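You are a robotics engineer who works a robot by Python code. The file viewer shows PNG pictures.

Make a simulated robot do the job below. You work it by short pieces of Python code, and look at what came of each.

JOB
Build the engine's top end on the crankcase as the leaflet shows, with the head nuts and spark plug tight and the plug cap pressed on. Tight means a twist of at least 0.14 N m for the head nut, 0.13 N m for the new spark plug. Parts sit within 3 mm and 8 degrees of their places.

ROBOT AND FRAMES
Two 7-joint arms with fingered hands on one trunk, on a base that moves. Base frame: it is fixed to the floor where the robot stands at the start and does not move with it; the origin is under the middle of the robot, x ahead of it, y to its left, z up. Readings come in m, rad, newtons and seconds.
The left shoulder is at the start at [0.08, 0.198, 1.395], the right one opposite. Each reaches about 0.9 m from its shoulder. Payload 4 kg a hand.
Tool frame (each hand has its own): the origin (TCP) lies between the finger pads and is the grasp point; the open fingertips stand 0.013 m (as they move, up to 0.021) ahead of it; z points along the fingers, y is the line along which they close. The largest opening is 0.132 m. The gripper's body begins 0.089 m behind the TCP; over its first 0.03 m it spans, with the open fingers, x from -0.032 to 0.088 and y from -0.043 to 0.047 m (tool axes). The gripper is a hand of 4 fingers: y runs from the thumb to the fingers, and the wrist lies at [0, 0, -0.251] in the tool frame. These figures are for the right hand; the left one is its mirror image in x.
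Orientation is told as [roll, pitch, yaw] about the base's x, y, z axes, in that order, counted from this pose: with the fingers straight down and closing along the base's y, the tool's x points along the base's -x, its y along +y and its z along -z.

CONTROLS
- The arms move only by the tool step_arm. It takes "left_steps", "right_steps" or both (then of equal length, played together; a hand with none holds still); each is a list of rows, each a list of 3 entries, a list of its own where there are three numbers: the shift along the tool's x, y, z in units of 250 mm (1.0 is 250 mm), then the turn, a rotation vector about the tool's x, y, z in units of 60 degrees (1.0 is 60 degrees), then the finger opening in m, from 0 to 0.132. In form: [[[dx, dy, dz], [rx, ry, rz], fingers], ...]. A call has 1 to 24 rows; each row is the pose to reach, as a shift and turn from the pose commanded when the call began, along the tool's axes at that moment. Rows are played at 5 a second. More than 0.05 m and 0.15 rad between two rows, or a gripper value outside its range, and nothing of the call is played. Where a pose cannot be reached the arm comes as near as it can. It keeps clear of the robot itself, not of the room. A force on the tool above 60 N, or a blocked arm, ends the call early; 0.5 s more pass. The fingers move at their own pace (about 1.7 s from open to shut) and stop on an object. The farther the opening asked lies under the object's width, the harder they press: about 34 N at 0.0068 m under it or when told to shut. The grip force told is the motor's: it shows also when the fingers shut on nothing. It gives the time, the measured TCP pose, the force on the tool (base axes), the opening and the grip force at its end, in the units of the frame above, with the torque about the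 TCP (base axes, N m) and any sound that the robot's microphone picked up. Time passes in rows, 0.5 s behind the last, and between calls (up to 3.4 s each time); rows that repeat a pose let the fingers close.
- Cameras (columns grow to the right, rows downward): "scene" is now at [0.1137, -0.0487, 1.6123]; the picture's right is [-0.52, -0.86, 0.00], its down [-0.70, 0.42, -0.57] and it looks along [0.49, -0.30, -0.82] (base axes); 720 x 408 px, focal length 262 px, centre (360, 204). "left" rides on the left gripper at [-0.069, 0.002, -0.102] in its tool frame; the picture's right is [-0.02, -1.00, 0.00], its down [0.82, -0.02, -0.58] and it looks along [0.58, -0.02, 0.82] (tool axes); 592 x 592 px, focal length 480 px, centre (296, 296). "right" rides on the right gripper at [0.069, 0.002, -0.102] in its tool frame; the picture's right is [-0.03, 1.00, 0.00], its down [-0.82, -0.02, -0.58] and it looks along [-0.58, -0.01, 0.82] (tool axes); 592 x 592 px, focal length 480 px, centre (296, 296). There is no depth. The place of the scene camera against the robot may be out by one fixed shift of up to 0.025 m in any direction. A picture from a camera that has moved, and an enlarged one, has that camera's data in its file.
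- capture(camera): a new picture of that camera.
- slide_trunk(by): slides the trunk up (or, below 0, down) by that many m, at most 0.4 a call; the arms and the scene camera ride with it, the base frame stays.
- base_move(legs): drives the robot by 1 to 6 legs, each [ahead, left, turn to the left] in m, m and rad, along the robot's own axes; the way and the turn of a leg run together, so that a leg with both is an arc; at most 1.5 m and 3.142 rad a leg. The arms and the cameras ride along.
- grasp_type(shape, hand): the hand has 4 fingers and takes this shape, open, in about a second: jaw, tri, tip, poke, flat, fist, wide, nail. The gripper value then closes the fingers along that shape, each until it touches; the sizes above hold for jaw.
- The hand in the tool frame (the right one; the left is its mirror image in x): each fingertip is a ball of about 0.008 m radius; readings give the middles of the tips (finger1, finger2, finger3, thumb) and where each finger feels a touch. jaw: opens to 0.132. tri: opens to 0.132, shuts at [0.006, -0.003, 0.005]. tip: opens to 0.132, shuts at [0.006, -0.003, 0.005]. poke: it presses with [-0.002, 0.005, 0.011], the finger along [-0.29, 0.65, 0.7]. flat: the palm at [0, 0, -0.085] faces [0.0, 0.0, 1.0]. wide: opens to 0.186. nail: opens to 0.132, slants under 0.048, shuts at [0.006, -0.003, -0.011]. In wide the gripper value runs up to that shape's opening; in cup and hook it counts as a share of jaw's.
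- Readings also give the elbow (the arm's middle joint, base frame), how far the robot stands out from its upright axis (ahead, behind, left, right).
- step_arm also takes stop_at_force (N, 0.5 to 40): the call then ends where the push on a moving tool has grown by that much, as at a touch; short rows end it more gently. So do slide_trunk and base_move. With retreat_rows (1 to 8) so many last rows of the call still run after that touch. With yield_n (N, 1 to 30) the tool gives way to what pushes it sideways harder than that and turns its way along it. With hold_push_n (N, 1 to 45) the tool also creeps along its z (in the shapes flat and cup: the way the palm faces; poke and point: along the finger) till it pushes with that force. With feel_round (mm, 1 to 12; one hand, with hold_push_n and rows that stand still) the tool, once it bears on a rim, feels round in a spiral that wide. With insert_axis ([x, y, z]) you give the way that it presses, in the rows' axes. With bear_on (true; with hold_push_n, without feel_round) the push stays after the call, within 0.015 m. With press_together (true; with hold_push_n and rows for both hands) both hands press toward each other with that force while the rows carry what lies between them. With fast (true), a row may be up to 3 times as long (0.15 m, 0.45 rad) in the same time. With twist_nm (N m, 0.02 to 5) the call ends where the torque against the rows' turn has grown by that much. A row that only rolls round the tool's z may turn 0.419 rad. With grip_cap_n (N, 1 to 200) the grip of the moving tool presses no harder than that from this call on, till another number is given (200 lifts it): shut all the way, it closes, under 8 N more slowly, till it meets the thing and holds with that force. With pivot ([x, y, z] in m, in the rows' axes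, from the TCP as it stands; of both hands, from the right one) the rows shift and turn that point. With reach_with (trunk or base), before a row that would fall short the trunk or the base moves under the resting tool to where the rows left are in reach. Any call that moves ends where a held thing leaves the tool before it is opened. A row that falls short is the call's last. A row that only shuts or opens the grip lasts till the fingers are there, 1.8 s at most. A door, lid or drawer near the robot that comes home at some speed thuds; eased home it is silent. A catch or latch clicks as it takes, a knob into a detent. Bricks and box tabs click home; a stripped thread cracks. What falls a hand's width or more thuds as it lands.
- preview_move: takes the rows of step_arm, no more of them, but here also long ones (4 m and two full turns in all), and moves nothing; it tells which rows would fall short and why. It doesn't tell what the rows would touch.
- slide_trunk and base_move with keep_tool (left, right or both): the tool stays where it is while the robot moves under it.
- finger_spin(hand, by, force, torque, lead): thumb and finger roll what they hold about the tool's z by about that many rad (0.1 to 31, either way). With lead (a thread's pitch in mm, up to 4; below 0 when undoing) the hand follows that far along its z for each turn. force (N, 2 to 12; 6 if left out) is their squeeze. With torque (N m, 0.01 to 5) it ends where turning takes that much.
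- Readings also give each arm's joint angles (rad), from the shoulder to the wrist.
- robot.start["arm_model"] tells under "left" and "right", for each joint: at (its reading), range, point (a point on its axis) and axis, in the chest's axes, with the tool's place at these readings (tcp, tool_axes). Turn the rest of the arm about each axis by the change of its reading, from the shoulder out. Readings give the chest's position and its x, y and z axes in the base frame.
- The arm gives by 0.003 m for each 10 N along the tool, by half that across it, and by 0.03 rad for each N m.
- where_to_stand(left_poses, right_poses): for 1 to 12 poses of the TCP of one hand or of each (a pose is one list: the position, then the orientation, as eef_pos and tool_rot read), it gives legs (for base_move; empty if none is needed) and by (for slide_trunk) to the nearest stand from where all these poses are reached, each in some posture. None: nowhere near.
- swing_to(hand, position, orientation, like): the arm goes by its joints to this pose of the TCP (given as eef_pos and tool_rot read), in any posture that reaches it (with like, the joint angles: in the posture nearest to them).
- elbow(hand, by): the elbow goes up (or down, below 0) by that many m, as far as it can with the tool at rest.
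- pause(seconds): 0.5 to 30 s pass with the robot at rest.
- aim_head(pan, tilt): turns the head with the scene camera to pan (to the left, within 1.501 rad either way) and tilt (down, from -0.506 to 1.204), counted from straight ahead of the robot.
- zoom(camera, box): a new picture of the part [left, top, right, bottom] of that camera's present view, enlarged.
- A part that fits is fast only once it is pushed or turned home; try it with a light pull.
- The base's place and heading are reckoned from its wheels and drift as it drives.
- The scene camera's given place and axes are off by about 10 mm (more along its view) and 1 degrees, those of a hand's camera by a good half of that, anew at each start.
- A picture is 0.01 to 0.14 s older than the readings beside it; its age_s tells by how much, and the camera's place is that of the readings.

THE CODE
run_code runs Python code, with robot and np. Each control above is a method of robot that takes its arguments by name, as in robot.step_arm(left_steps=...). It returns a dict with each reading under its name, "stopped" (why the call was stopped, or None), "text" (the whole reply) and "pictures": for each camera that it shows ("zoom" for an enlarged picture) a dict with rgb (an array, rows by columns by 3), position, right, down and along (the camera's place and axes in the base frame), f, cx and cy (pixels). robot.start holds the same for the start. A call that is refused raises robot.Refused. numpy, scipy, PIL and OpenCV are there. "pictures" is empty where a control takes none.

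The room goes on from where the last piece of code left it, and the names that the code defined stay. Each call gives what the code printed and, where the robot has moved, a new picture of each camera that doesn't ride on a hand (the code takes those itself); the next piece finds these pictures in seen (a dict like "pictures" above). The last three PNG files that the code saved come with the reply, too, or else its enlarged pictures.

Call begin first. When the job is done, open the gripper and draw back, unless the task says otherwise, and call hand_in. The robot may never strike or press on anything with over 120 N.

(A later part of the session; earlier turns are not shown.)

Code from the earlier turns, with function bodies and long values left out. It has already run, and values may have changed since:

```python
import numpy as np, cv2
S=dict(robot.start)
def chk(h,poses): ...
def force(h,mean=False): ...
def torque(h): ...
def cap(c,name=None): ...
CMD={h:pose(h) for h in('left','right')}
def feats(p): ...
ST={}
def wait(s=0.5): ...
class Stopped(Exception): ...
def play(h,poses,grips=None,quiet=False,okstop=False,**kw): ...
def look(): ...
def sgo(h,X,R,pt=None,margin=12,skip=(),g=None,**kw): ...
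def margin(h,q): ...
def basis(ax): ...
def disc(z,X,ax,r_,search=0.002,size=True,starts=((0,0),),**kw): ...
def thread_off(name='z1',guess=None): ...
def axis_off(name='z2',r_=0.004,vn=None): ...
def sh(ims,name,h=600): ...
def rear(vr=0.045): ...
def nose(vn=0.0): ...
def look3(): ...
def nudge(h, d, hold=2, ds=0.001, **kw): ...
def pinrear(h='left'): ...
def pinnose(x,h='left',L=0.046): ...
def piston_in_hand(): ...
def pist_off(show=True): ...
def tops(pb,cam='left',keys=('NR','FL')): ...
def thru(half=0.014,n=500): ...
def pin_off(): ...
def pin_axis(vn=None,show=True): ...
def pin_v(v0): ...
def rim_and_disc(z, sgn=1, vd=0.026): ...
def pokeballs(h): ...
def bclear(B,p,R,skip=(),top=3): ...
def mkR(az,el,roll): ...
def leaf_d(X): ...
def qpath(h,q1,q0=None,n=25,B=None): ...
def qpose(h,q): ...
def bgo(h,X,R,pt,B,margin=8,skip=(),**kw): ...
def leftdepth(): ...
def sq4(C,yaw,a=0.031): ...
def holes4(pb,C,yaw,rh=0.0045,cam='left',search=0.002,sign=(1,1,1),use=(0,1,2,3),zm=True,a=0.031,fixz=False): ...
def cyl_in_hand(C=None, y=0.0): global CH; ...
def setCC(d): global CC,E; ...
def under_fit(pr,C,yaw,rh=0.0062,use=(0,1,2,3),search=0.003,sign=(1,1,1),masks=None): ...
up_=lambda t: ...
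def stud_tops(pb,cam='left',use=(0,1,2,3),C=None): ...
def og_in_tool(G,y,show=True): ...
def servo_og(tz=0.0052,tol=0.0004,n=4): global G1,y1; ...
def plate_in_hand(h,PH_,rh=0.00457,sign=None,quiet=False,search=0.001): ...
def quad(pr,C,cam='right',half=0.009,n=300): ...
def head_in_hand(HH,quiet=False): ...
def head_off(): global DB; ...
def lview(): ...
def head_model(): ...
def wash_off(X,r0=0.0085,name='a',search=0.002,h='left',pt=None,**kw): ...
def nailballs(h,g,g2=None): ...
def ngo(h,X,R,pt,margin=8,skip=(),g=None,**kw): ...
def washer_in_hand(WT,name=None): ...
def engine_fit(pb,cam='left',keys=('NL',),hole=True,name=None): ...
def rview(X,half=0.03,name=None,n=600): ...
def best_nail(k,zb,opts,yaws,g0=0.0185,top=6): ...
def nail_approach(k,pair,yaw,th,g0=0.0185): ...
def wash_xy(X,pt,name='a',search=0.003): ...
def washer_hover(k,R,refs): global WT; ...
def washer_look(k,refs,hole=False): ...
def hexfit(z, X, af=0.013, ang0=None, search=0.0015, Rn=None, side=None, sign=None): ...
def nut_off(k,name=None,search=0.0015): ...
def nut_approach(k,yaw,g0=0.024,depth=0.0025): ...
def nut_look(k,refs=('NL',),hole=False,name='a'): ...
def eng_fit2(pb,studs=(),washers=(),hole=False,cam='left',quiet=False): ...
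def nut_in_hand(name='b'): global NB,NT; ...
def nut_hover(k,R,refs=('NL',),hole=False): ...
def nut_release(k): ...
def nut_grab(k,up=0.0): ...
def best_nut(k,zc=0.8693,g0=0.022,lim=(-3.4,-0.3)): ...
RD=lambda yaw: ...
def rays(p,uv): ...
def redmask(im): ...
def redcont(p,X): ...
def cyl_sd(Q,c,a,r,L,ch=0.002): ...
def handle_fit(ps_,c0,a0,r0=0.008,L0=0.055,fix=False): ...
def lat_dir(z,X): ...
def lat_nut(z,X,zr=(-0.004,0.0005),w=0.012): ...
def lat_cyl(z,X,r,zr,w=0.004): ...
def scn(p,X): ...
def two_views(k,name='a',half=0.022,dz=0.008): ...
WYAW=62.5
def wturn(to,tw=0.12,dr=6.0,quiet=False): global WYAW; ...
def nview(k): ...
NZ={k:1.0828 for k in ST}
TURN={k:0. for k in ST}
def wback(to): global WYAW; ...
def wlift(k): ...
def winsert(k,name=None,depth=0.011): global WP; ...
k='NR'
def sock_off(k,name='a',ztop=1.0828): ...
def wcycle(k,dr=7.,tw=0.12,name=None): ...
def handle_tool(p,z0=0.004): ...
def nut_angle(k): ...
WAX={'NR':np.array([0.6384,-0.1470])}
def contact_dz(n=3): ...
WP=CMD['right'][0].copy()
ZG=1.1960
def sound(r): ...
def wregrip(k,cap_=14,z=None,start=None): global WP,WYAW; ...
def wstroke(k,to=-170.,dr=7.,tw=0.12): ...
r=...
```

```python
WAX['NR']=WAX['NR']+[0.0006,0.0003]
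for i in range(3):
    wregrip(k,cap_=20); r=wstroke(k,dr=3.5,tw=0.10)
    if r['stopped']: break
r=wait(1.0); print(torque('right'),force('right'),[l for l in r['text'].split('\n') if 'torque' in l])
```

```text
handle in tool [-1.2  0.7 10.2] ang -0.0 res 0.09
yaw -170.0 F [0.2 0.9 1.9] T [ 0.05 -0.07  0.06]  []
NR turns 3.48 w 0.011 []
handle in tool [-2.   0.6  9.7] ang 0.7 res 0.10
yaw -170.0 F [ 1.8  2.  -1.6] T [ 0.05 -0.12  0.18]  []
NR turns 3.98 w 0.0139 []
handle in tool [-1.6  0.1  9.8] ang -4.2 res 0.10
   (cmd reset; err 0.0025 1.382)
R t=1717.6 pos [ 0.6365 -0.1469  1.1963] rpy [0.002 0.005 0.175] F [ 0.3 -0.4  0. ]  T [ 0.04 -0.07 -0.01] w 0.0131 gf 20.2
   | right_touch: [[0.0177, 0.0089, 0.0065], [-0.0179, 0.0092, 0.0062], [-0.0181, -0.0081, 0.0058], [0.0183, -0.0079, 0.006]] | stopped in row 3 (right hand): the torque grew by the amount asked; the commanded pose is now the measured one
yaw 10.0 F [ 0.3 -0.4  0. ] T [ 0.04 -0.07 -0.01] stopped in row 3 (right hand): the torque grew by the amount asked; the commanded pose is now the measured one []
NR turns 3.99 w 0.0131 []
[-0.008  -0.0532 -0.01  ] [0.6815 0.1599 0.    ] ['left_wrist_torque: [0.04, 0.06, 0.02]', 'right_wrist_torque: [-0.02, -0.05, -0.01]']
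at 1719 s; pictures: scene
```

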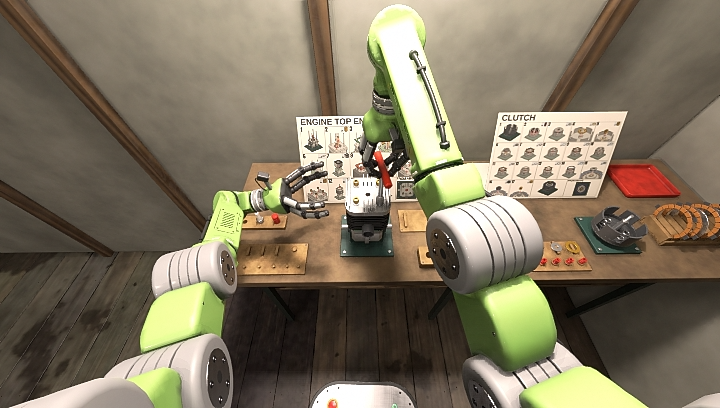

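```python
def tz(h='right',n=3):
    o=[]
    for i in range(n):
        r=wait(0.5); o.append(torque(h)[2])
    return float(np.mean(o))
def wtighten(k,target=0.25,step=1.5,nmax=24):
    global WYAW
    log=[]; y0=WYAW
    for i in range(nmax):
        WYAW-=step; r=play('right',[(WP,RD(WYAW))]*2,None,quiet=True); t=torque('right')[2]
        if t>0.7*target: t=(t+2*tz(n=2))/3
        log.append((round(WYAW,1),round(t,3)))
        if sound(r): print(sound(r))
        if t>=target: break
        if t>0.6*target: step=min(step,0.8)
    print(k,log,'F',force('right').round(1),'w',S['right_gripper_width']); TURN[k]+=y0-WYAW; return t
WP=np.r_[WAX[k],ZG]
t=wtighten(k)
```

```text
NR [(np.float64(8.5), np.float64(0.04)), (np.float64(7.0), np.float64(0.12)), (np.float64(5.5), np.float64(0.173)), (np.float64(4.7), np.float64(0.17)), (np.float64(3.9), np.float64(0.17)), (np.float64(3.1), np.float64(0.193)), (np.float64(2.3), np.float64(0.17)), (np.float64(1.5), np.float64(0.197)), (np.float64(0.7), np.float64(0.193)), (np.float64(-0.1), np.float64(0.187)), (np.float64(-0.9), np.float64(0.187)), (np.float64(-1.7), np.float64(0.203)), (np.float64(-2.5), np.float64(0.21)), (np.float64(-3.3), np.float64(0.22)), (np.float64(-4.1), np.float64(0.17)), (np.float64(-4.9), np.float64(0.223)), (np.float64(-5.7), np.float64(0.223)), (np.float64(-6.5), np.float64(0.197)), (np.float64(-7.3), np.float64(0.2)), (np.float64(-8.1), np.float64(0.2)), (np.float64(-8.9), np.float64(0.23)), (np.float64(-9.7), np.float64(0.237)), (np.float64(-10.5), np.float64(0.24)), (np.float64(-11.3), np.float64(0.23))] F [-3.   0.3  2.2] w 0.0133
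at 1752 s; pictures: scene
```

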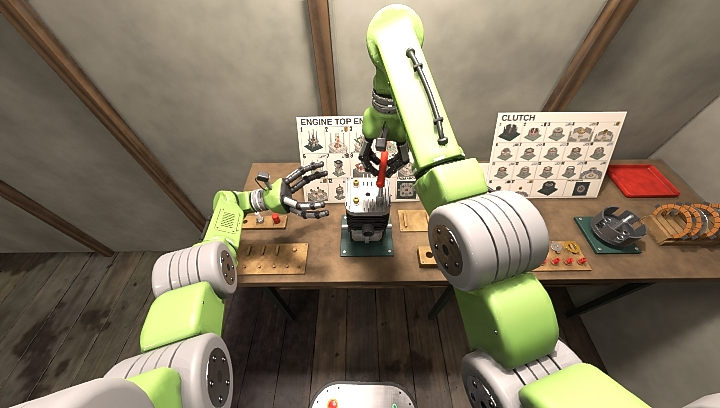

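```python
h=handle_tool(cap('right'),0.005)
t=wtighten(k,target=0.255,step=1.0,nmax=6)
h=handle_tool(cap('right'),0.005)
YT={'NR':WYAW}
wturn(WYAW+5,tw=None,dr=1.5); print(tz())
play('right',[CMD['right']]*2,0.036,quiet=True); h=handle_tool(cap('right'),0.005); print('handle world angle',WYAW-np.degrees(h[3]))
```

```text
handle in tool [-1.  -0.1  9.2] ang -1.4 res 0.19
NR [(np.float64(-12.3), np.float64(0.227)), (np.float64(-13.1), np.float64(0.227)), (np.float64(-13.9), np.float64(0.207)), (np.float64(-14.7), np.float64(0.22)), (np.float64(-15.5), np.float64(0.25)), (np.float64(-16.3), np.float64(0.223))] F [-2.4  0.3  2.7] w 0.0133
handle in tool [-1.1 -0.1  9.4] ang -1.6 res 0.20
yaw -11.3 F [-0.6 -0.8  1.9] T [ 0.02  0.14 -0.05]  []
0.0
handle in tool [-1.1 -0.6  9.8] ang -0.2 res 0.11
handle world angle -11.07072561977134
at 1766 s; pictures: scene
```

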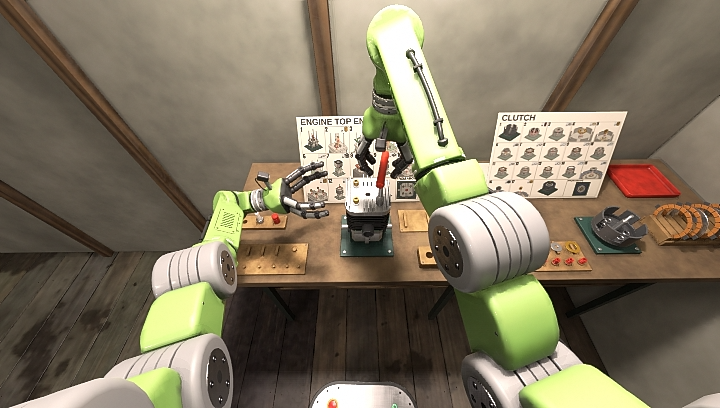

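```python
ZT_=1.1954
WP=np.r_[WAX[k],ZT_]; play('right',[(WP,RD(WYAW))]*2,None,quiet=True)
play('right',[CMD['right']]*3,0.0,grip_cap_n=20,quiet=True)
nudge('right',[0,0,0.002],hold=2,quiet=True); WP=CMD['right'][0].copy()
print('zero',tz(),force('right'))
def wtighten(k,target=0.27,step=2.0,nmax=24):
    global WYAW
    log=[]; y0=WYAW
    for i in range(nmax):
        WYAW-=step; r=play('right',[(WP,RD(WYAW))]*2,None,quiet=True); t=torque('right')[2]
        if t>0.7*target: t=(t+2*tz(n=2))/3
        log.append('%.0f:%.3f'%(WYAW,t))
        if sound(r): print(sound(r))
        if t>=target: break
        if S['right_gripper_width']<0.009: raise Stopped('grip')
    print(k,' '.join(log),'F',force('right').round(1),'T',torque('right').round(2),'w',S['right_gripper_width']); TURN[k]+=y0-WYAW; return t
t=wtighten(k,nmax=14)
```

```text
zero -0.006666666666666665 [ 0.5325 -0.0805 -0.7   ]
NR -13:0.010 -15:0.100 -17:0.223 -19:0.263 -21:0.280 F [ 1.1 -0.6  0. ] T [ 0.03 -0.01  0.28] w 0.0155
at 1777 s; pictures: scene
```

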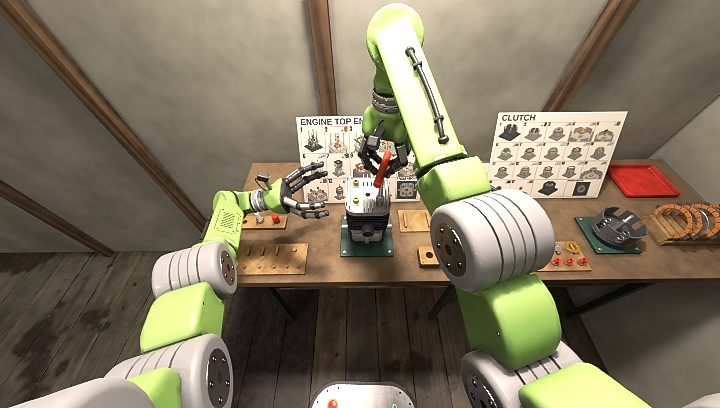

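```python
WL=0.1306; ZUP=1.2226
def wleave(k):
    wturn(WYAW+7,tw=None,dr=1.5,quiet=True)
    r=nudge('right',[0,0,ZUP-CMD['right'][0][2]],ds=0.002,hold=1,stop_at_force=6,quiet=True)
    if r['stopped']: raise Stopped(r['stopped'])
    print('lifted, w',r['right_gripper_width'],'F',force('right').round(1))
def wgoto(k,ang):
    global WYAW
    h=handle_tool(cap('right'),0.005); to=ang+np.degrees(h[3])+120; p0=CMD['right'][0].copy(); p1=np.r_[ST[k][:2]+WOFF,ZUP]
    n=int(max(np.ceil(abs(to-WYAW)/8),np.linalg.norm(p1-p0)/0.015)); ps_=[(p0+(p1-p0)*t,RD(WYAW+(to-WYAW)*t)) for t in np.linspace(0,1,n+1)[1:]]
    chk('right',ps_); play('right',ps_+[ps_[-1]]*2,None); WYAW=to
WOFF=WAX['NR']-ST['NR'][:2]
wleave('NR'); im0=two_views('NR','b',half=0.026,dz=0.002); NZ['NR']=1.078
k='FL'; wgoto(k,1.8); d,tip=sock_off(k,'a')
```

```text
lifted, w 0.0155 F [ 0.6 -0.2 -1.5]
handle in tool [-0.2 -0.9  9.3] ang -1.4 res 0.18
R t=1785.1 pos [ 0.7015 -0.0842  1.2233] rpy [-0.005 -0.003  2.102] F [ 0.6 -1.1 -2. ] mF [ 0.39  0.34 -1.37] T [ 0.01 -0.02 -0.01] w 0.0154 gf 20.4
   | right_touch: [[0.0176, 0.0082, 0.0055], [-0.0195, 0.0089, 0.0053], [-0.0185, -0.0087, 0.0046], [0.0192, -0.0103, 0.005]]
FL to go [-3.31 -0.08] gap 9.2 [[-0.1, 13.8, -3.25, 10.4], 'w 1.43', [1.0, 14.6, -0.0, 10.4]]
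at 1785 s; pictures: scene, b.png, a.png
```

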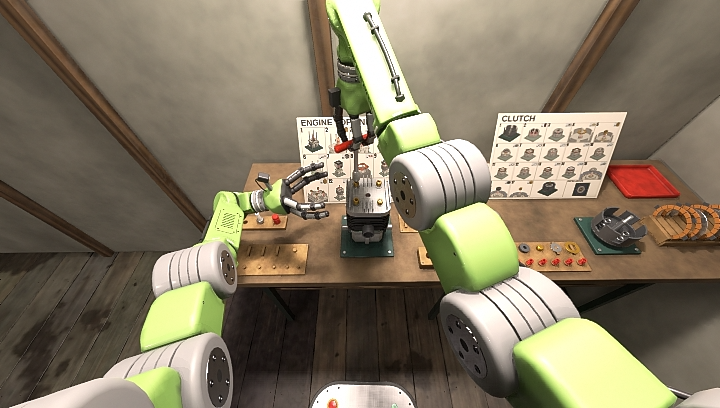

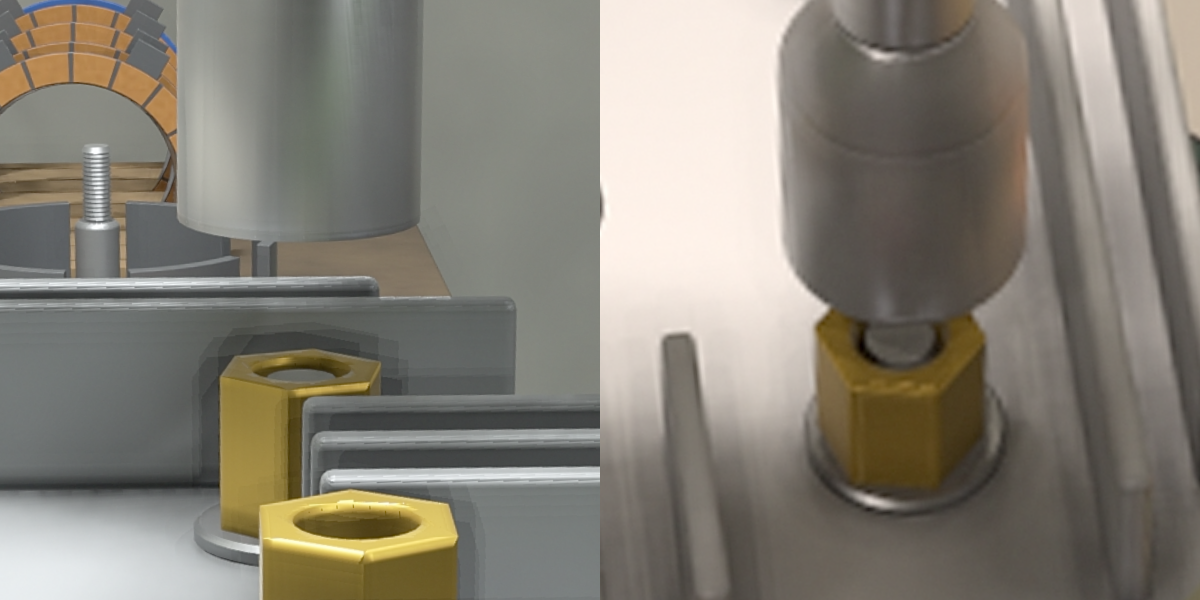

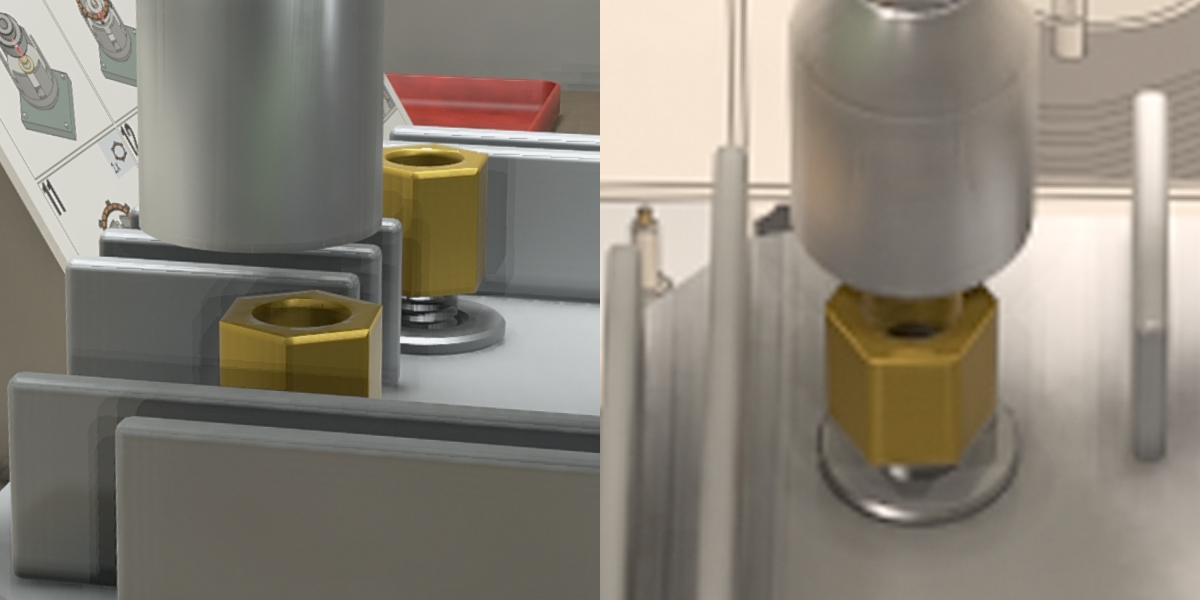

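```python
WL=0.1314
def winsert2(k,name='b'):
    for i in range(4):
        d,tip=sock_off(k,name,ztop=NZ[k])
        if np.linalg.norm(d)>0.0045 or S['right_gripper_width']<0.011: raise Stopped('socket far off')
        nudge('right',[d[0],d[1],0.003-tip],ds=0.0015,hold=2,quiet=True)
        if i>0 and np.linalg.norm(d)<0.0006: break
    else: raise Stopped('no convergence')
    z0=CMD['right'][0][2]
    r=nudge('right',[0,0,-0.006],ds=0.0005,hold=1,stop_at_force=3,quiet=True)
    if r['stopped']: raise Stopped('socket not on')
    r=nudge('right',[0,0,ZT_+0.0005-CMD['right'][0][2]],ds=0.001,hold=2,stop_at_force=3,quiet=True)
    print('  went %.1f'%((CMD['right'][0][2]-z0)*1e3),'F',force('right').round(1),'w',S['right_gripper_width'],CMD['right'][0])
winsert2(k); two_views(k,'a',half=0.026,dz=0.002);
```

```text
FL to go [-3.31 -0.08] gap 8.4 [[-0.1, 13.8, -3.25, 10.4], 'w 1.42', [0.98, 14.7, -0.0, 10.4]]
FL to go [0.23 1.06] gap 3.0 [[-0.1, 13.8, 0.45, 10.4], 'w 1.55', [1.12, 14.5, 1.05, 10.5]]
FL to go [ 0.06 -1.2 ] gap 3.0 [[-0.1, 13.8, -0.2, 10.5], 'w 2.12', [1.69, 14.5, -1.2, 10.5]]
FL to go [-0.06  1.2 ] gap 3.0 [[-0.2, 13.6, 0.2, 10.4], 'w 1.42', [0.98, 14.5, 1.2, 10.5]]
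Traceback (most recent call last):
  File "code359", line 14, in <module>
    winsert2(k); two_views(k,'a',half=0.026,dz=0.002);
    ~~~~~~~~^^^
  File "code359", line 8, in winsert2
    else: raise Stopped('no convergence')
          ^^^^^^^^^^^^^^^^^^^^^^^^^^^^^^^
Stopped: no convergence
at 1789 s; pictures: scene, b.png
```

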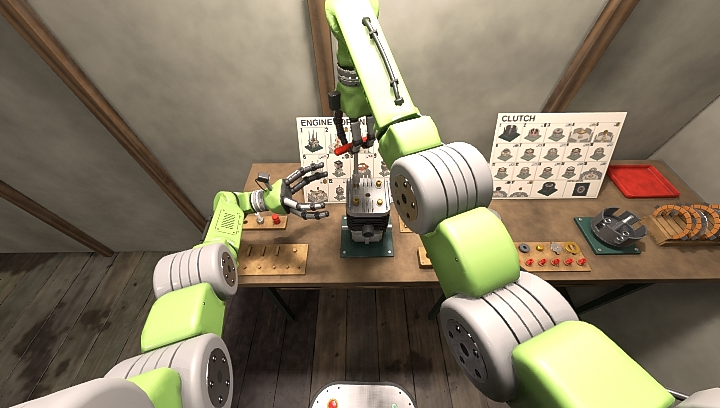

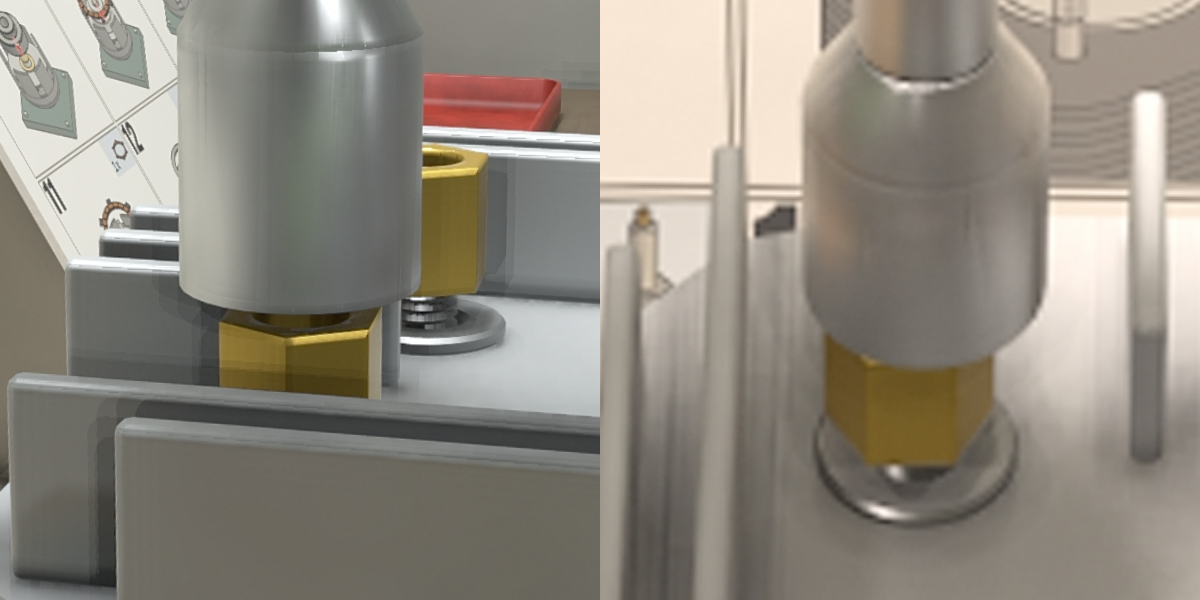

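```python
def sock_off(k,name='a',ztop=1.0828):
    zl,zs_=two_views(k,name,half=0.026,dz=0.002); X=np.array([*ST[k][:2],ztop]); tip=CMD['right'][0][2]-WL-ztop; A=[];b=[];info=[]
    for z in (zl,zs_):
        X0=scn(z,X) if z is zs_ else X
        n,wn=lat_nut(z,X0,(-0.015,-0.008) if z is zs_ else (-0.004,0.0005))
        c,rr=lat_cyl(z,X0+lat_dir(z,X)*n,0.0105,(tip+0.002,tip+0.012)); A.append(lat_dir(z,X)[:2]); b.append(-c); info.append(np.round([n*1e3,wn*1e3,c*1e3,rr*1e3],2).tolist())
    d=np.linalg.solve(np.array(A),np.array(b)); print(k,'to go',(d*1e3).round(2),'gap %.1f'%(tip*1e3),info); return d,tip
def winsert2(k,name='b'):
    for i in range(5):
        d,tip=sock_off(k,name,ztop=NZ[k])
        if np.linalg.norm(d)>0.0045 or S['right_gripper_width']<0.011: raise Stopped('socket far off')
        g=1.0 if np.linalg.norm(d)>0.0015 else 0.7
        nudge('right',[g*d[0],g*d[1],0.003-tip],ds=0.0015,hold=3,quiet=True)
        if abs(tip-0.003)<0.0005 and np.linalg.norm(d)<0.00055: break
    else: raise Stopped('no convergence')
    z0=CMD['right'][0][2]
    r=nudge('right',[0,0,-0.006],ds=0.0005,hold=1,stop_at_force=3,quiet=True)
    if r['stopped']: raise Stopped('socket not on')
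    r=nudge('right',[0,0,ZT_+0.0005-CMD['right'][0][2]],ds=0.001,hold=2,stop_at_force=3,quiet=True)
    print('  went %.1f'%((CMD['right'][0][2]-z0)*1e3),'F',force('right').round(1),'w',S['right_gripper_width'],CMD['right'][0])
winsert2(k); two_views(k,'a',half=0.026,dz=0.002);
```

```text
FL to go [0.43 0.16] gap 3.0 [[-0.35, 13.7, 0.45, 10.5], [0.75, 14.5, 0.15, 10.5]]
  went -21.3 F [-0.1  1.  -0.2] w 0.0155 [ 0.6985 -0.0839  1.1959]
at 1797 s; pictures: scene, b.png, a.png
```

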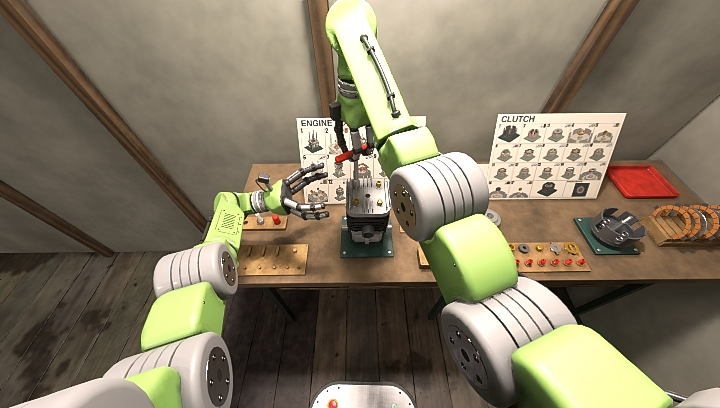

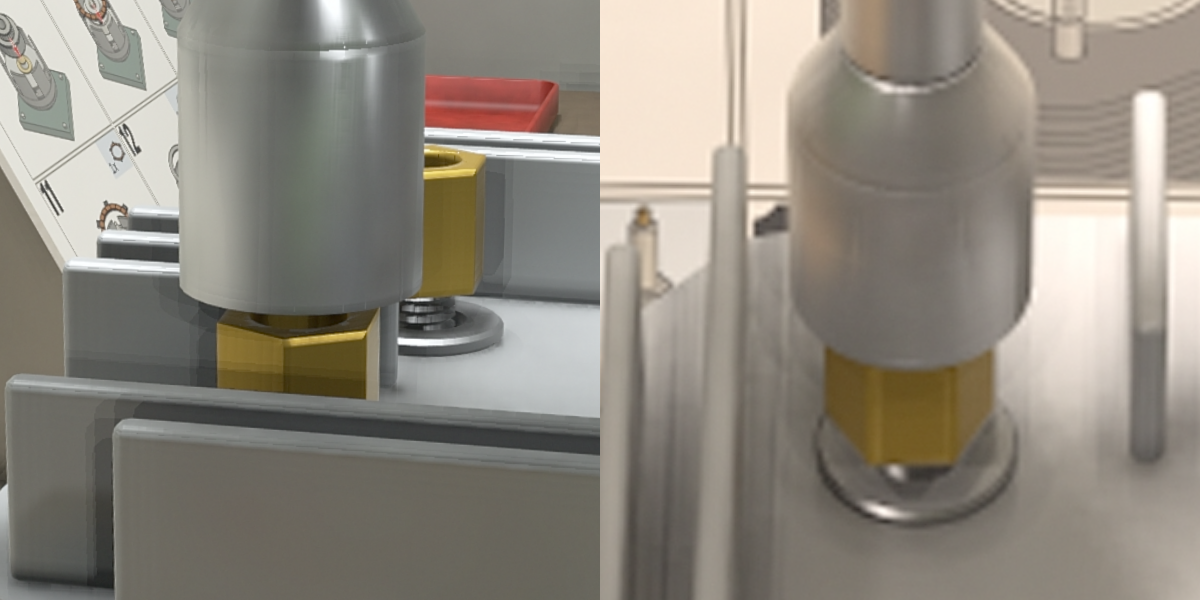

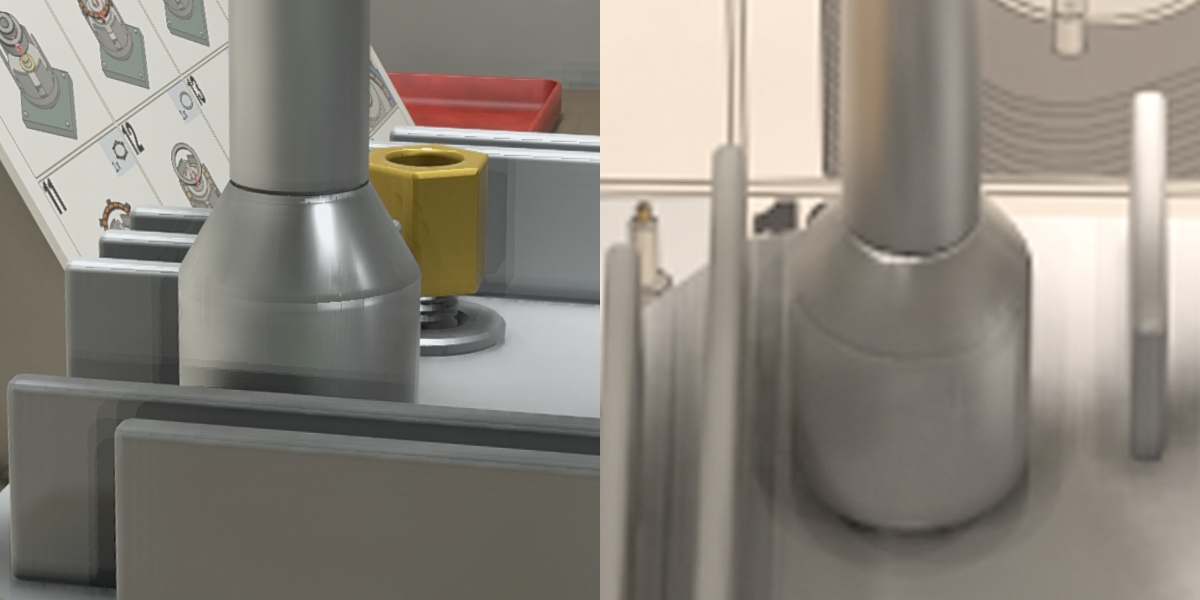

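```python
def wregrip(k,cap_=14,z=None,start=None,adapt=True):
    global WP,WYAW
    play('right',[CMD['right']]*2,0.132,quiet=True)
    while S['right_gripper_width']<0.128: play('right',[CMD['right']]*2,0.132,quiet=True)
    WP=np.r_[WAX[k],ZG if z is None else z]; CMD['right']=(WP.copy(),RD(WYAW))
    to=WYAW+180*np.floor(((146 if start is None else start)-WYAW)/180)
    if abs(to-WYAW)>1: wback(to)
    play('right',[CMD['right']]*2,0.036,quiet=True)
    h=handle_tool(cap('right'),0.005)
    if abs(h[1])>0.006 or abs(h[0])>0.009 or abs(h[3])>0.2: raise Stopped('handle off')
    if adapt:
        off=RD(WYAW)@np.array([h[0]+0.7*(h[2]-0.0096)+0.0018,h[1]-0.0002,0]); WAX[k]=WAX[k]+0.5*np.clip(off[:2],-0.002,0.002); WP[:2]=WAX[k]
    if abs(h[3])>0.05: WYAW-=np.degrees(h[3])
    play('right',[(WP,RD(WYAW))]*1,None,quiet=True)
    r=play('right',[CMD['right']]*3,0.0,grip_cap_n=cap_,quiet=True)
    if not 0.009<r['right_gripper_width']<0.018: raise Stopped('grip %.4f'%r['right_gripper_width'])
def wrun(k,upto=3.45):
    while TURN[k]/360<upto-0.05:
        wregrip(k); r=wstroke(k,to=max(-170.,WYAW-(upto*360-TURN[k])),dr=7.6)
        if r['stopped'] or abs(torque('right')[2])>0.12: return r
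WAX[k]=ST[k][:2]+WOFF*0.5; TURN[k]=-4.5
wrun(k,upto=1.3); print(WAX[k]); two_views(k,'a',half=0.026,dz=0.002);
```

```text
handle in tool [ 0.2 -0.5  7.7] ang -1.4 res 0.10
yaw -170.0 F [ 0.2 -0.8  0.2] T [-0.04 -0.02  0.03]  []
FL turns 0.79 w 0.0143 []
handle in tool [-0.5 -1.7  9.1] ang -1.4 res 0.11
yaw -170.0 F [ 0.5 -0.1  0.8] T [ 0.01 -0.04  0.01]  []
FL turns 1.29 w 0.0111 []
[ 0.7007 -0.0863]
at 1827 s; pictures: scene, a.png
```

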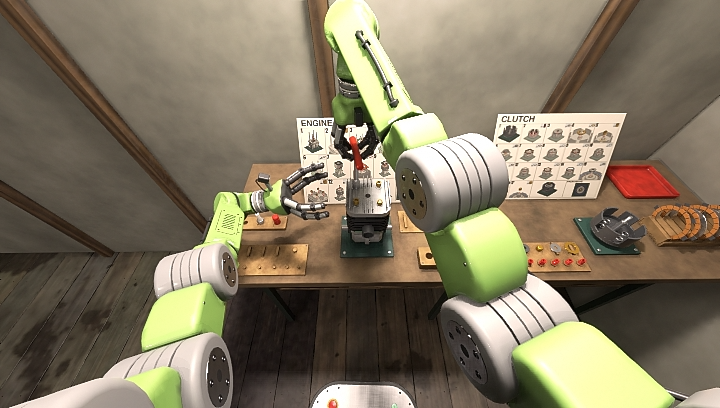

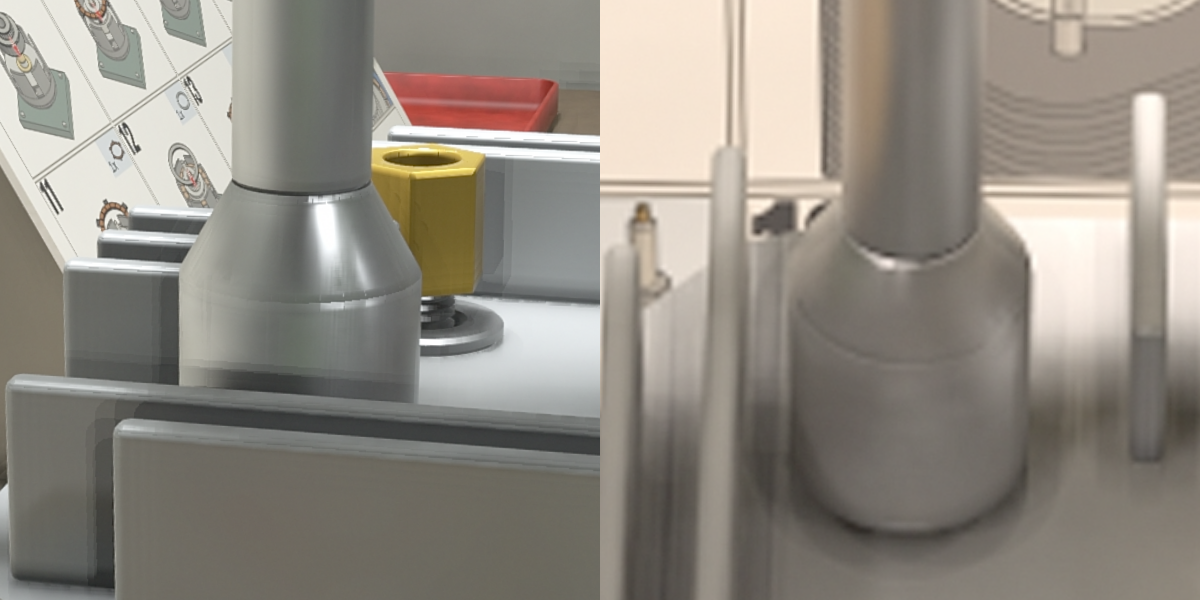

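```python
def wfinish(k,target=0.27):
    global WP,WYAW
    for j in range(3):
        wregrip(k,cap_=20,z=ZT_+0.0001); nudge('right',[0,0,0.002],hold=2,quiet=True); WP=CMD['right'][0].copy(); log=[]; t=0
        while WYAW>-168:
            st=12 if t<0.10 else (6 if t<0.2 else 3); y0=WYAW; to=max(WYAW-st,-170.)
            ys=np.linspace(WYAW,to,4)[1:]; r=play('right',[(WP,RD(y)) for y in ys],None,quiet=True); WYAW=to; TURN[k]+=y0-WYAW
            t=torque('right')[2]
            if t>0.19: t=(t+2*tz(n=2))/3
            log.append('%.2f:%.2f'%(TURN[k]/360,t))
            if sound(r): print(sound(r))
            if r['right_gripper_width']<0.009: print(log); raise Stopped('grip')
            if t>=target: print(k,' '.join(log),'F',force('right').round(1),'T',torque('right').round(2)); return t
        print(k,' '.join(log))
        if t>0.05: wturn(WYAW+5,tw=None,dr=2,quiet=True); TURN[k]-=5
        nudge('right',[0,0,-0.002],hold=1,quiet=True)
    raise Stopped('not tight')
wrun(k,upto=3.79)
t=wfinish(k)
```

```text
handle in tool [-1.7 -0.9  8.9] ang -0.0 res 0.12
yaw -170.0 F [0.1 0.8 0.2] T [-0.02 -0.03 -0.02]  []
FL turns 1.79 w 0.0132 []
handle in tool [-1.2 -0.4  9.9] ang 0.4 res 0.12
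yaw -170.0 F [1.6 1.  0.3] T [ 0.06 -0.03  0.05]  []
FL turns 2.29 w 0.0155 []
handle in tool [-1.9  0.3  9.5] ang -2.0 res 0.11
yaw -170.0 F [ 0.9  1.5 -0.7] T [ 0.01 -0.04  0.  ]  []
FL turns 2.79 w 0.0141 []
handle in tool [-1.6 -0.2  9.3] ang -1.6 res 0.12
yaw -170.0 F [1.1 1.  0.3] T [ 0.01 -0.02  0.  ]  []
FL turns 3.29 w 0.0141 []
handle in tool [-1.3  0.   9.8] ang -0.6 res 0.11
yaw -168.5 F [1.1 1.5 0. ] T [ 0.08 -0.09  0.12]  []
FL turns 3.79 w 0.013 []
handle in tool [-2.4  0.2 10. ] ang -2.2 res 0.13
FL 3.82:0.13 3.84:0.13 3.86:0.17 3.87:0.18 3.89:0.19 3.91:0.16 3.92:0.18 3.94:0.22 3.95:0.22 3.96:0.17 3.97:0.18 3.99:0.31 F [-0.4  3.6 -2.8] T [ 0.03 -0.01  0.32]
at 1929 s; pictures: scene
```

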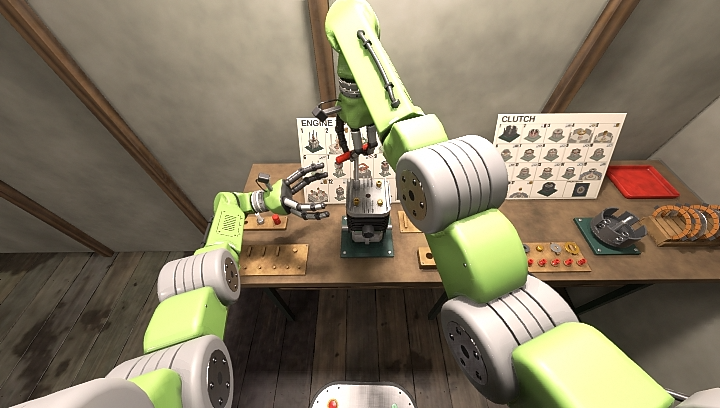

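```python
wleave('FL'); two_views('FL','c',half=0.026,dz=0.002); NZ['FL']=1.078
k='NL'; wgoto(k,-1.8); winsert2(k); two_views(k,'a',half=0.026,dz=0.002);
```

```text
lifted, w 0.0131 F [ 0.8 -0.1 -1.1]
handle in tool [-2.  -0.3 11.7] ang -1.9 res 0.25
R t=1938.2 pos [ 0.6383 -0.0835  1.2243] rpy [0.003 0.002 2.031] F [-0.2 -0.5 -1.3] mF [ 0.26  0.04 -1.42] T [ 0.04 -0.02 -0.01] w 0.0131 gf 19.8
   | right_touch: [[0.0171, 0.0081, 0.0067], [-0.0193, 0.01, 0.0059], [-0.0183, -0.0076, 0.0048], [0.0181, -0.0083, 0.006]]
NL to go [ 3.74 -0.84] gap 8.4 [[-1.9, 16.0, 3.8, 10.6], [-0.3, 14.4, -0.95, 10.6]]
NL to go [ 1.35 -0.06] gap 3.0 [[-1.65, 15.9, 1.35, 10.7], [-0.15, 14.3, -0.1, 10.5]]
NL to go [-1.64 -0.4 ] gap 3.0 [[-0.2, 13.2, -1.6, 10.3], [-0.25, 14.5, -0.35, 10.4]]
NL to go [-0.04  0.1 ] gap 3.0 [[-0.4, 13.2, -0.05, 10.6], [-0.25, 14.3, 0.1, 10.5]]
  went -21.3 F [ 0.5  0.2 -1. ] w 0.0131 [ 0.6423 -0.0859  1.1959]
at 1950 s; pictures: scene, c.png, b.png, a.png
```

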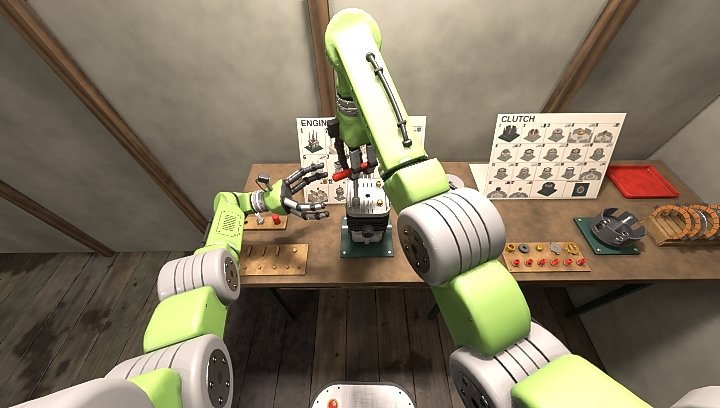

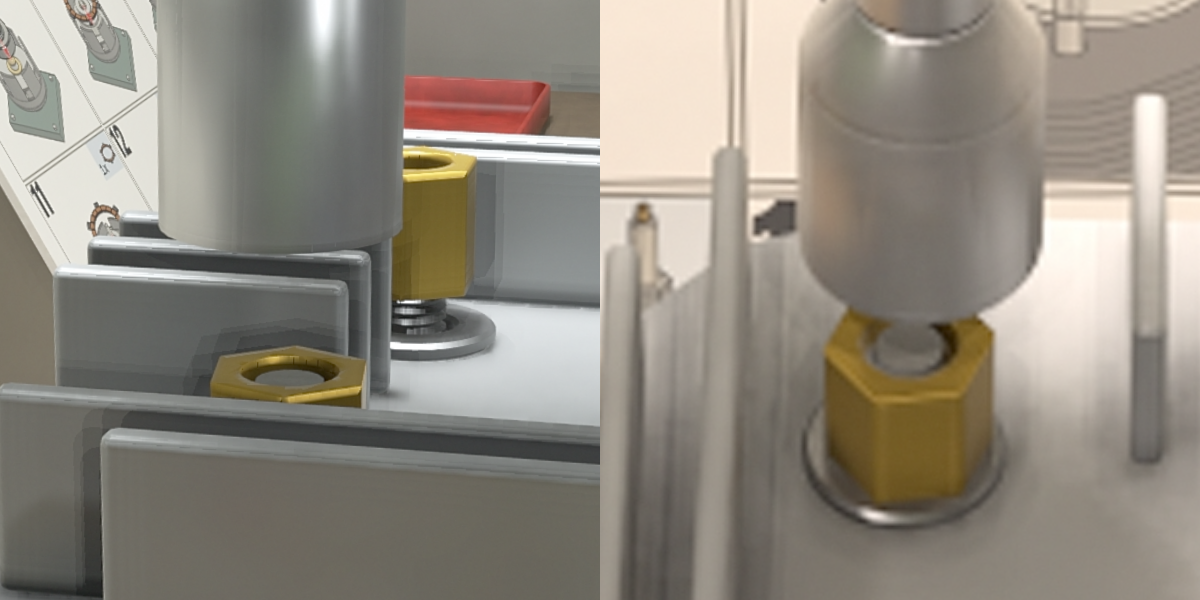

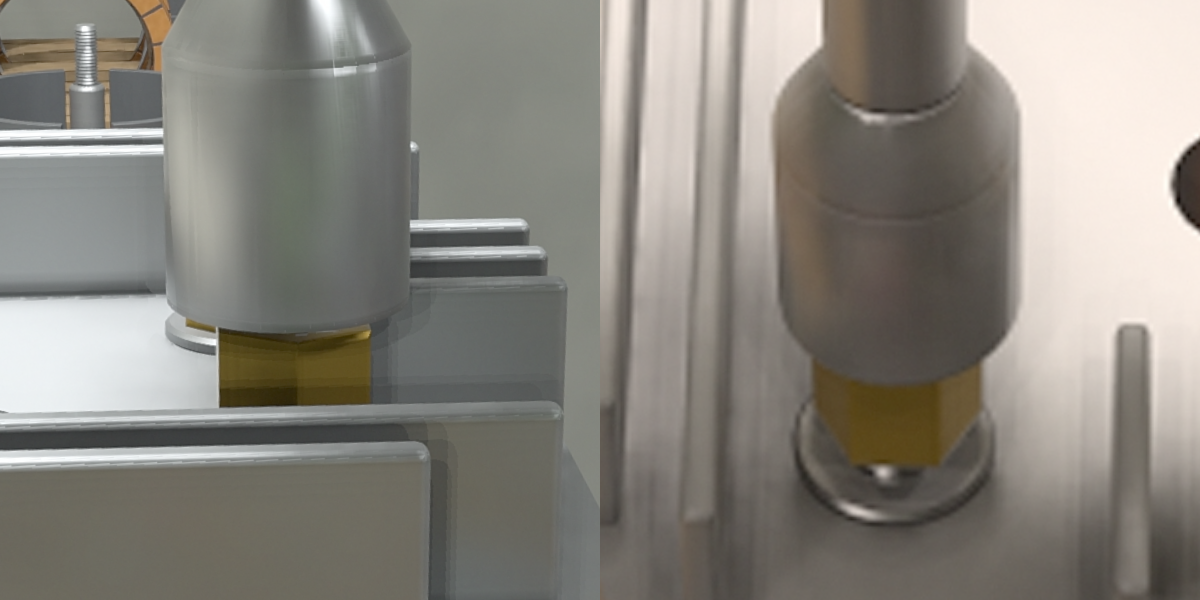

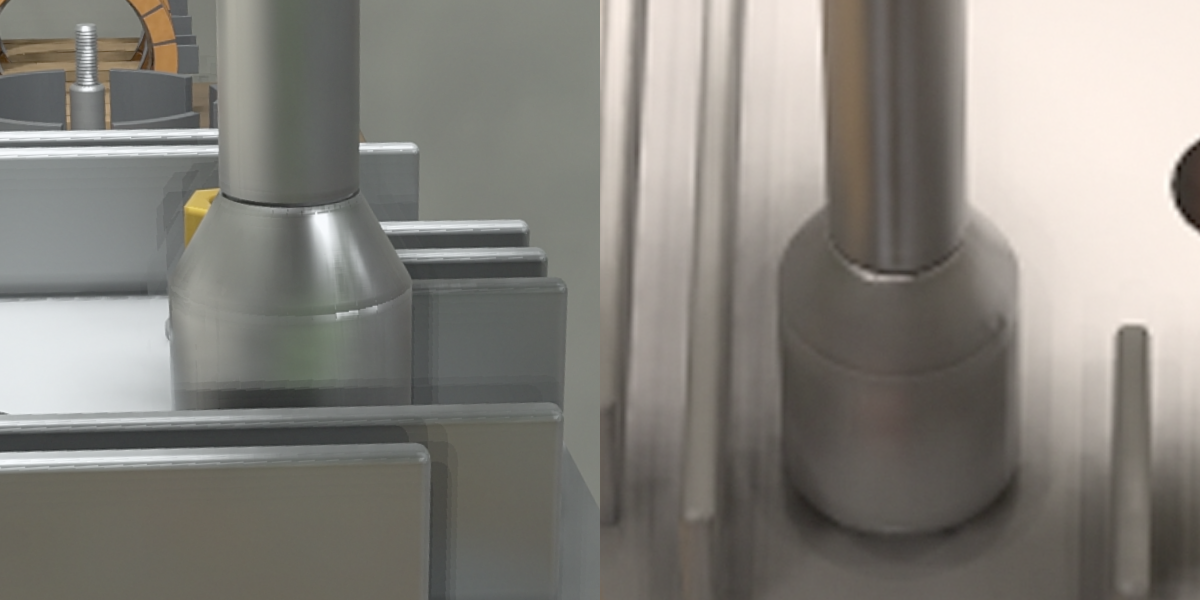

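```python
ZT_=1.1950
WAX[k]=ST[k][:2]+np.array([0.0011,-0.0003]); TURN[k]=-4.5
wrun(k,upto=3.75)
t=wfinish(k)
```

```text
handle in tool [-1.7  2.   8.1] ang -1.4 res 0.24
yaw -170.0 F [-0.3  0.3 -0.1] T [0.03 0.02 0.04]  []
NL turns 0.78 w 0.0128 []
handle in tool [-1.5 -0.4 10.4] ang -0.9 res 0.11
yaw -170.0 F [-1.4  0.6  0.8] T [0.02 0.11 0.05]  []
NL turns 1.28 w 0.013 []
handle in tool [-0.2  0.4 10.4] ang -0.7 res 0.11
yaw -170.0 F [0.8 0.3 0.9] T [-0.01 -0.06 -0.02]  []
NL turns 1.78 w 0.0148 []
handle in tool [-2.   0.5 10.6] ang 0.9 res 0.13
yaw -170.0 F [0.6 0.6 1.3] T [-0.02  0.01  0.02]  []
NL turns 2.28 w 0.0134 []
handle in tool [-1.1  0.2 10.4] ang -1.5 res 0.10
yaw -170.0 F [0.1 0.  1.8] T [-0.01 -0.06  0.02]  []
NL turns 2.78 w 0.0125 []
handle in tool [-1.8  0.2 10.6] ang -2.0 res 0.10
yaw -170.0 F [ 2.   1.  -0.2] T [ 0.03 -0.12  0.03]  []
NL turns 3.28 w 0.0165 []
handle in tool [-2.5  0.1 10.1] ang -3.1 res 0.11
yaw -155.1 F [ 1.5  1.  -0.2] T [ 0.04 -0.07  0.05]  []
NL turns 3.75 w 0.0139 []
handle in tool [-2.2  0.1 10. ] ang 1.2 res 0.12
NL 3.78:0.04 3.82:0.04 3.85:0.09 3.88:0.14 3.90:0.12 3.92:0.15 3.93:0.16 3.95:0.16 3.97:0.16 3.98:0.22 3.99:0.20 4.01:0.25 4.02:0.24 4.03:0.19 4.04:0.26 4.05:0.27 4.06:0.29 F [1.8 1.6 0. ] T [ 0.01 -0.03  0.32]
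at 2087 s; pictures: scene
```

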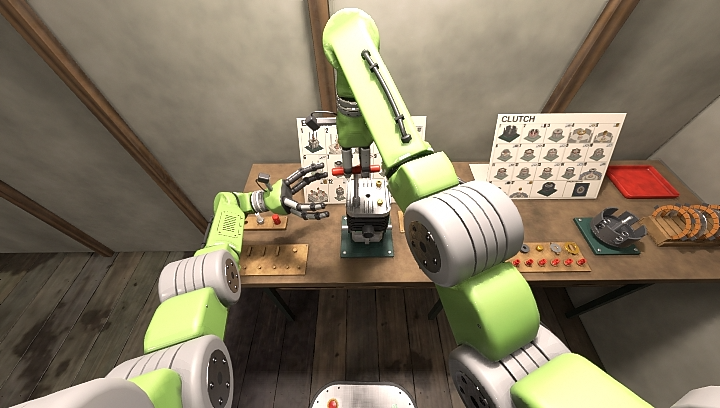

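```python
wleave('NL'); two_views('NL','c',half=0.026,dz=0.002); NZ['NL']=1.078
k='FR'; wgoto(k,-0.8); winsert2(k); two_views(k,'a',half=0.026,dz=0.002);
```

```text
lifted, w 0.015 F [-0.  -0.7 -1.7]
handle in tool [-1.8 -0.9  9.4] ang -0.3 res 0.34
Traceback (most recent call last):
  File "code365", line 2, in <module>
    k='FR'; wgoto(k,-0.8); winsert2(k); two_views(k,'a',half=0.026,dz=0.002);
            ~~~~~^^^^^^^^
  File "code358", line 11, in wgoto
    chk('right',ps_); play('right',ps_+[ps_[-1]]*2,None); WYAW=to
    ~~~^^^^^^^^^^^^^
  File "code9", line 7, in chk
    if 'fall short' in t: raise Short(t.split('\n')[0])
                          ^^^^^^^^^^^^^^^^^^^^^^^^^^^^^
Short: right hand would fall short: row 22, 23, 24 (row 22: joint 4, 7 at its end (1 is at the shoulder); short by 0.002 m and 1.204 rad; another posture of the arm reaches the last pose; with reach_with the robot looks for a place from which the rows are in reach)
at 2092 s; pictures: scene, c.png
```

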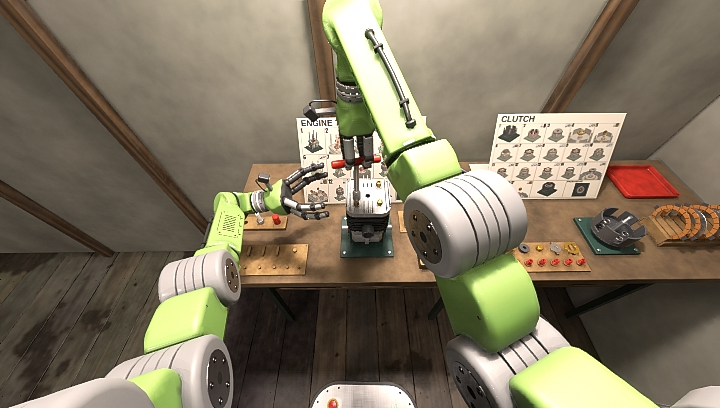

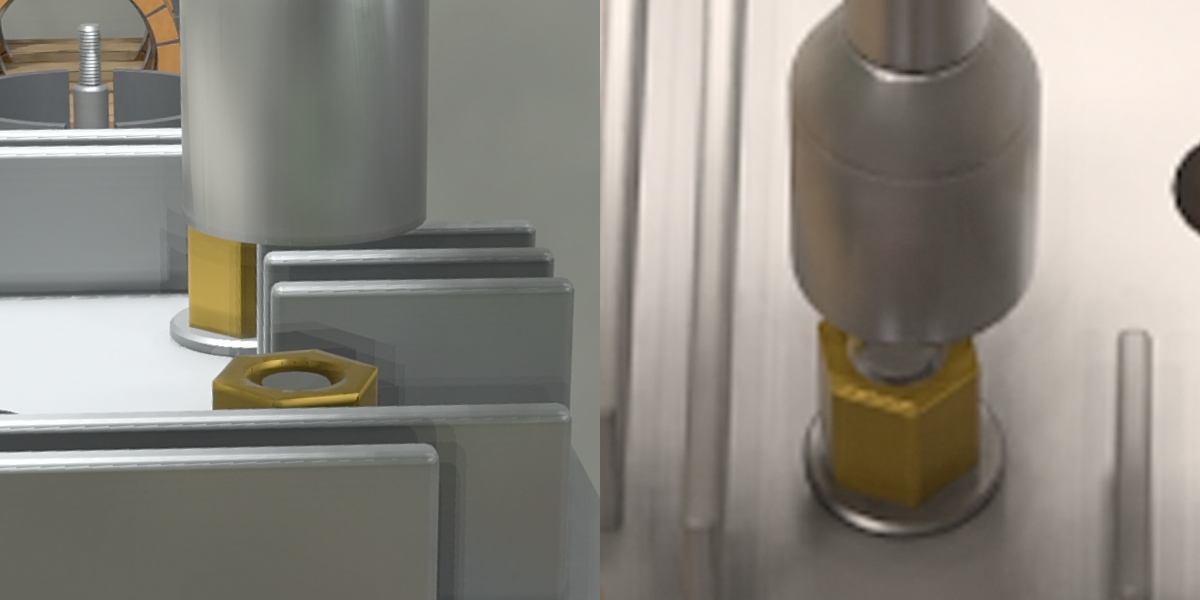

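```python
wback(WYAW+100)
wgoto(k,-0.8); winsert2(k); two_views(k,'a',half=0.026,dz=0.002);
```

```text
handle in tool [-2.3 -0.6  9.2] ang -0.1 res 0.17
R t=2096.7 pos [ 0.7038 -0.1452  1.2224] rpy [0.001 0.    2.083] F [ 0.5 -0.6 -1.4] mF [ 0.28 -0.11 -1.57] T [-0.01  0.02  0.01] w 0.015 gf 20.0
   | right_touch: [[0.018, 0.0098, 0.0055], [-0.0184, 0.0083, 0.0061], [-0.0187, -0.0094, 0.0058], [0.0177, -0.0088, 0.0051]]
FR to go [-2.7  -1.13] gap 8.4 [[-0.9, 14.2, -2.85, 10.5], [0.95, 14.3, -1.4, 10.4]]
FR to go [-0.05  0.31] gap 3.0 [[-0.6, 14.0, -0.0, 10.5], [1.05, 14.3, 0.3, 10.5]]
  went -21.7 F [ 0.9  0.4 -1.4] w 0.0147 [ 0.6983 -0.1479  1.1955]
at 2106 s; pictures: scene, b.png, a.png
```

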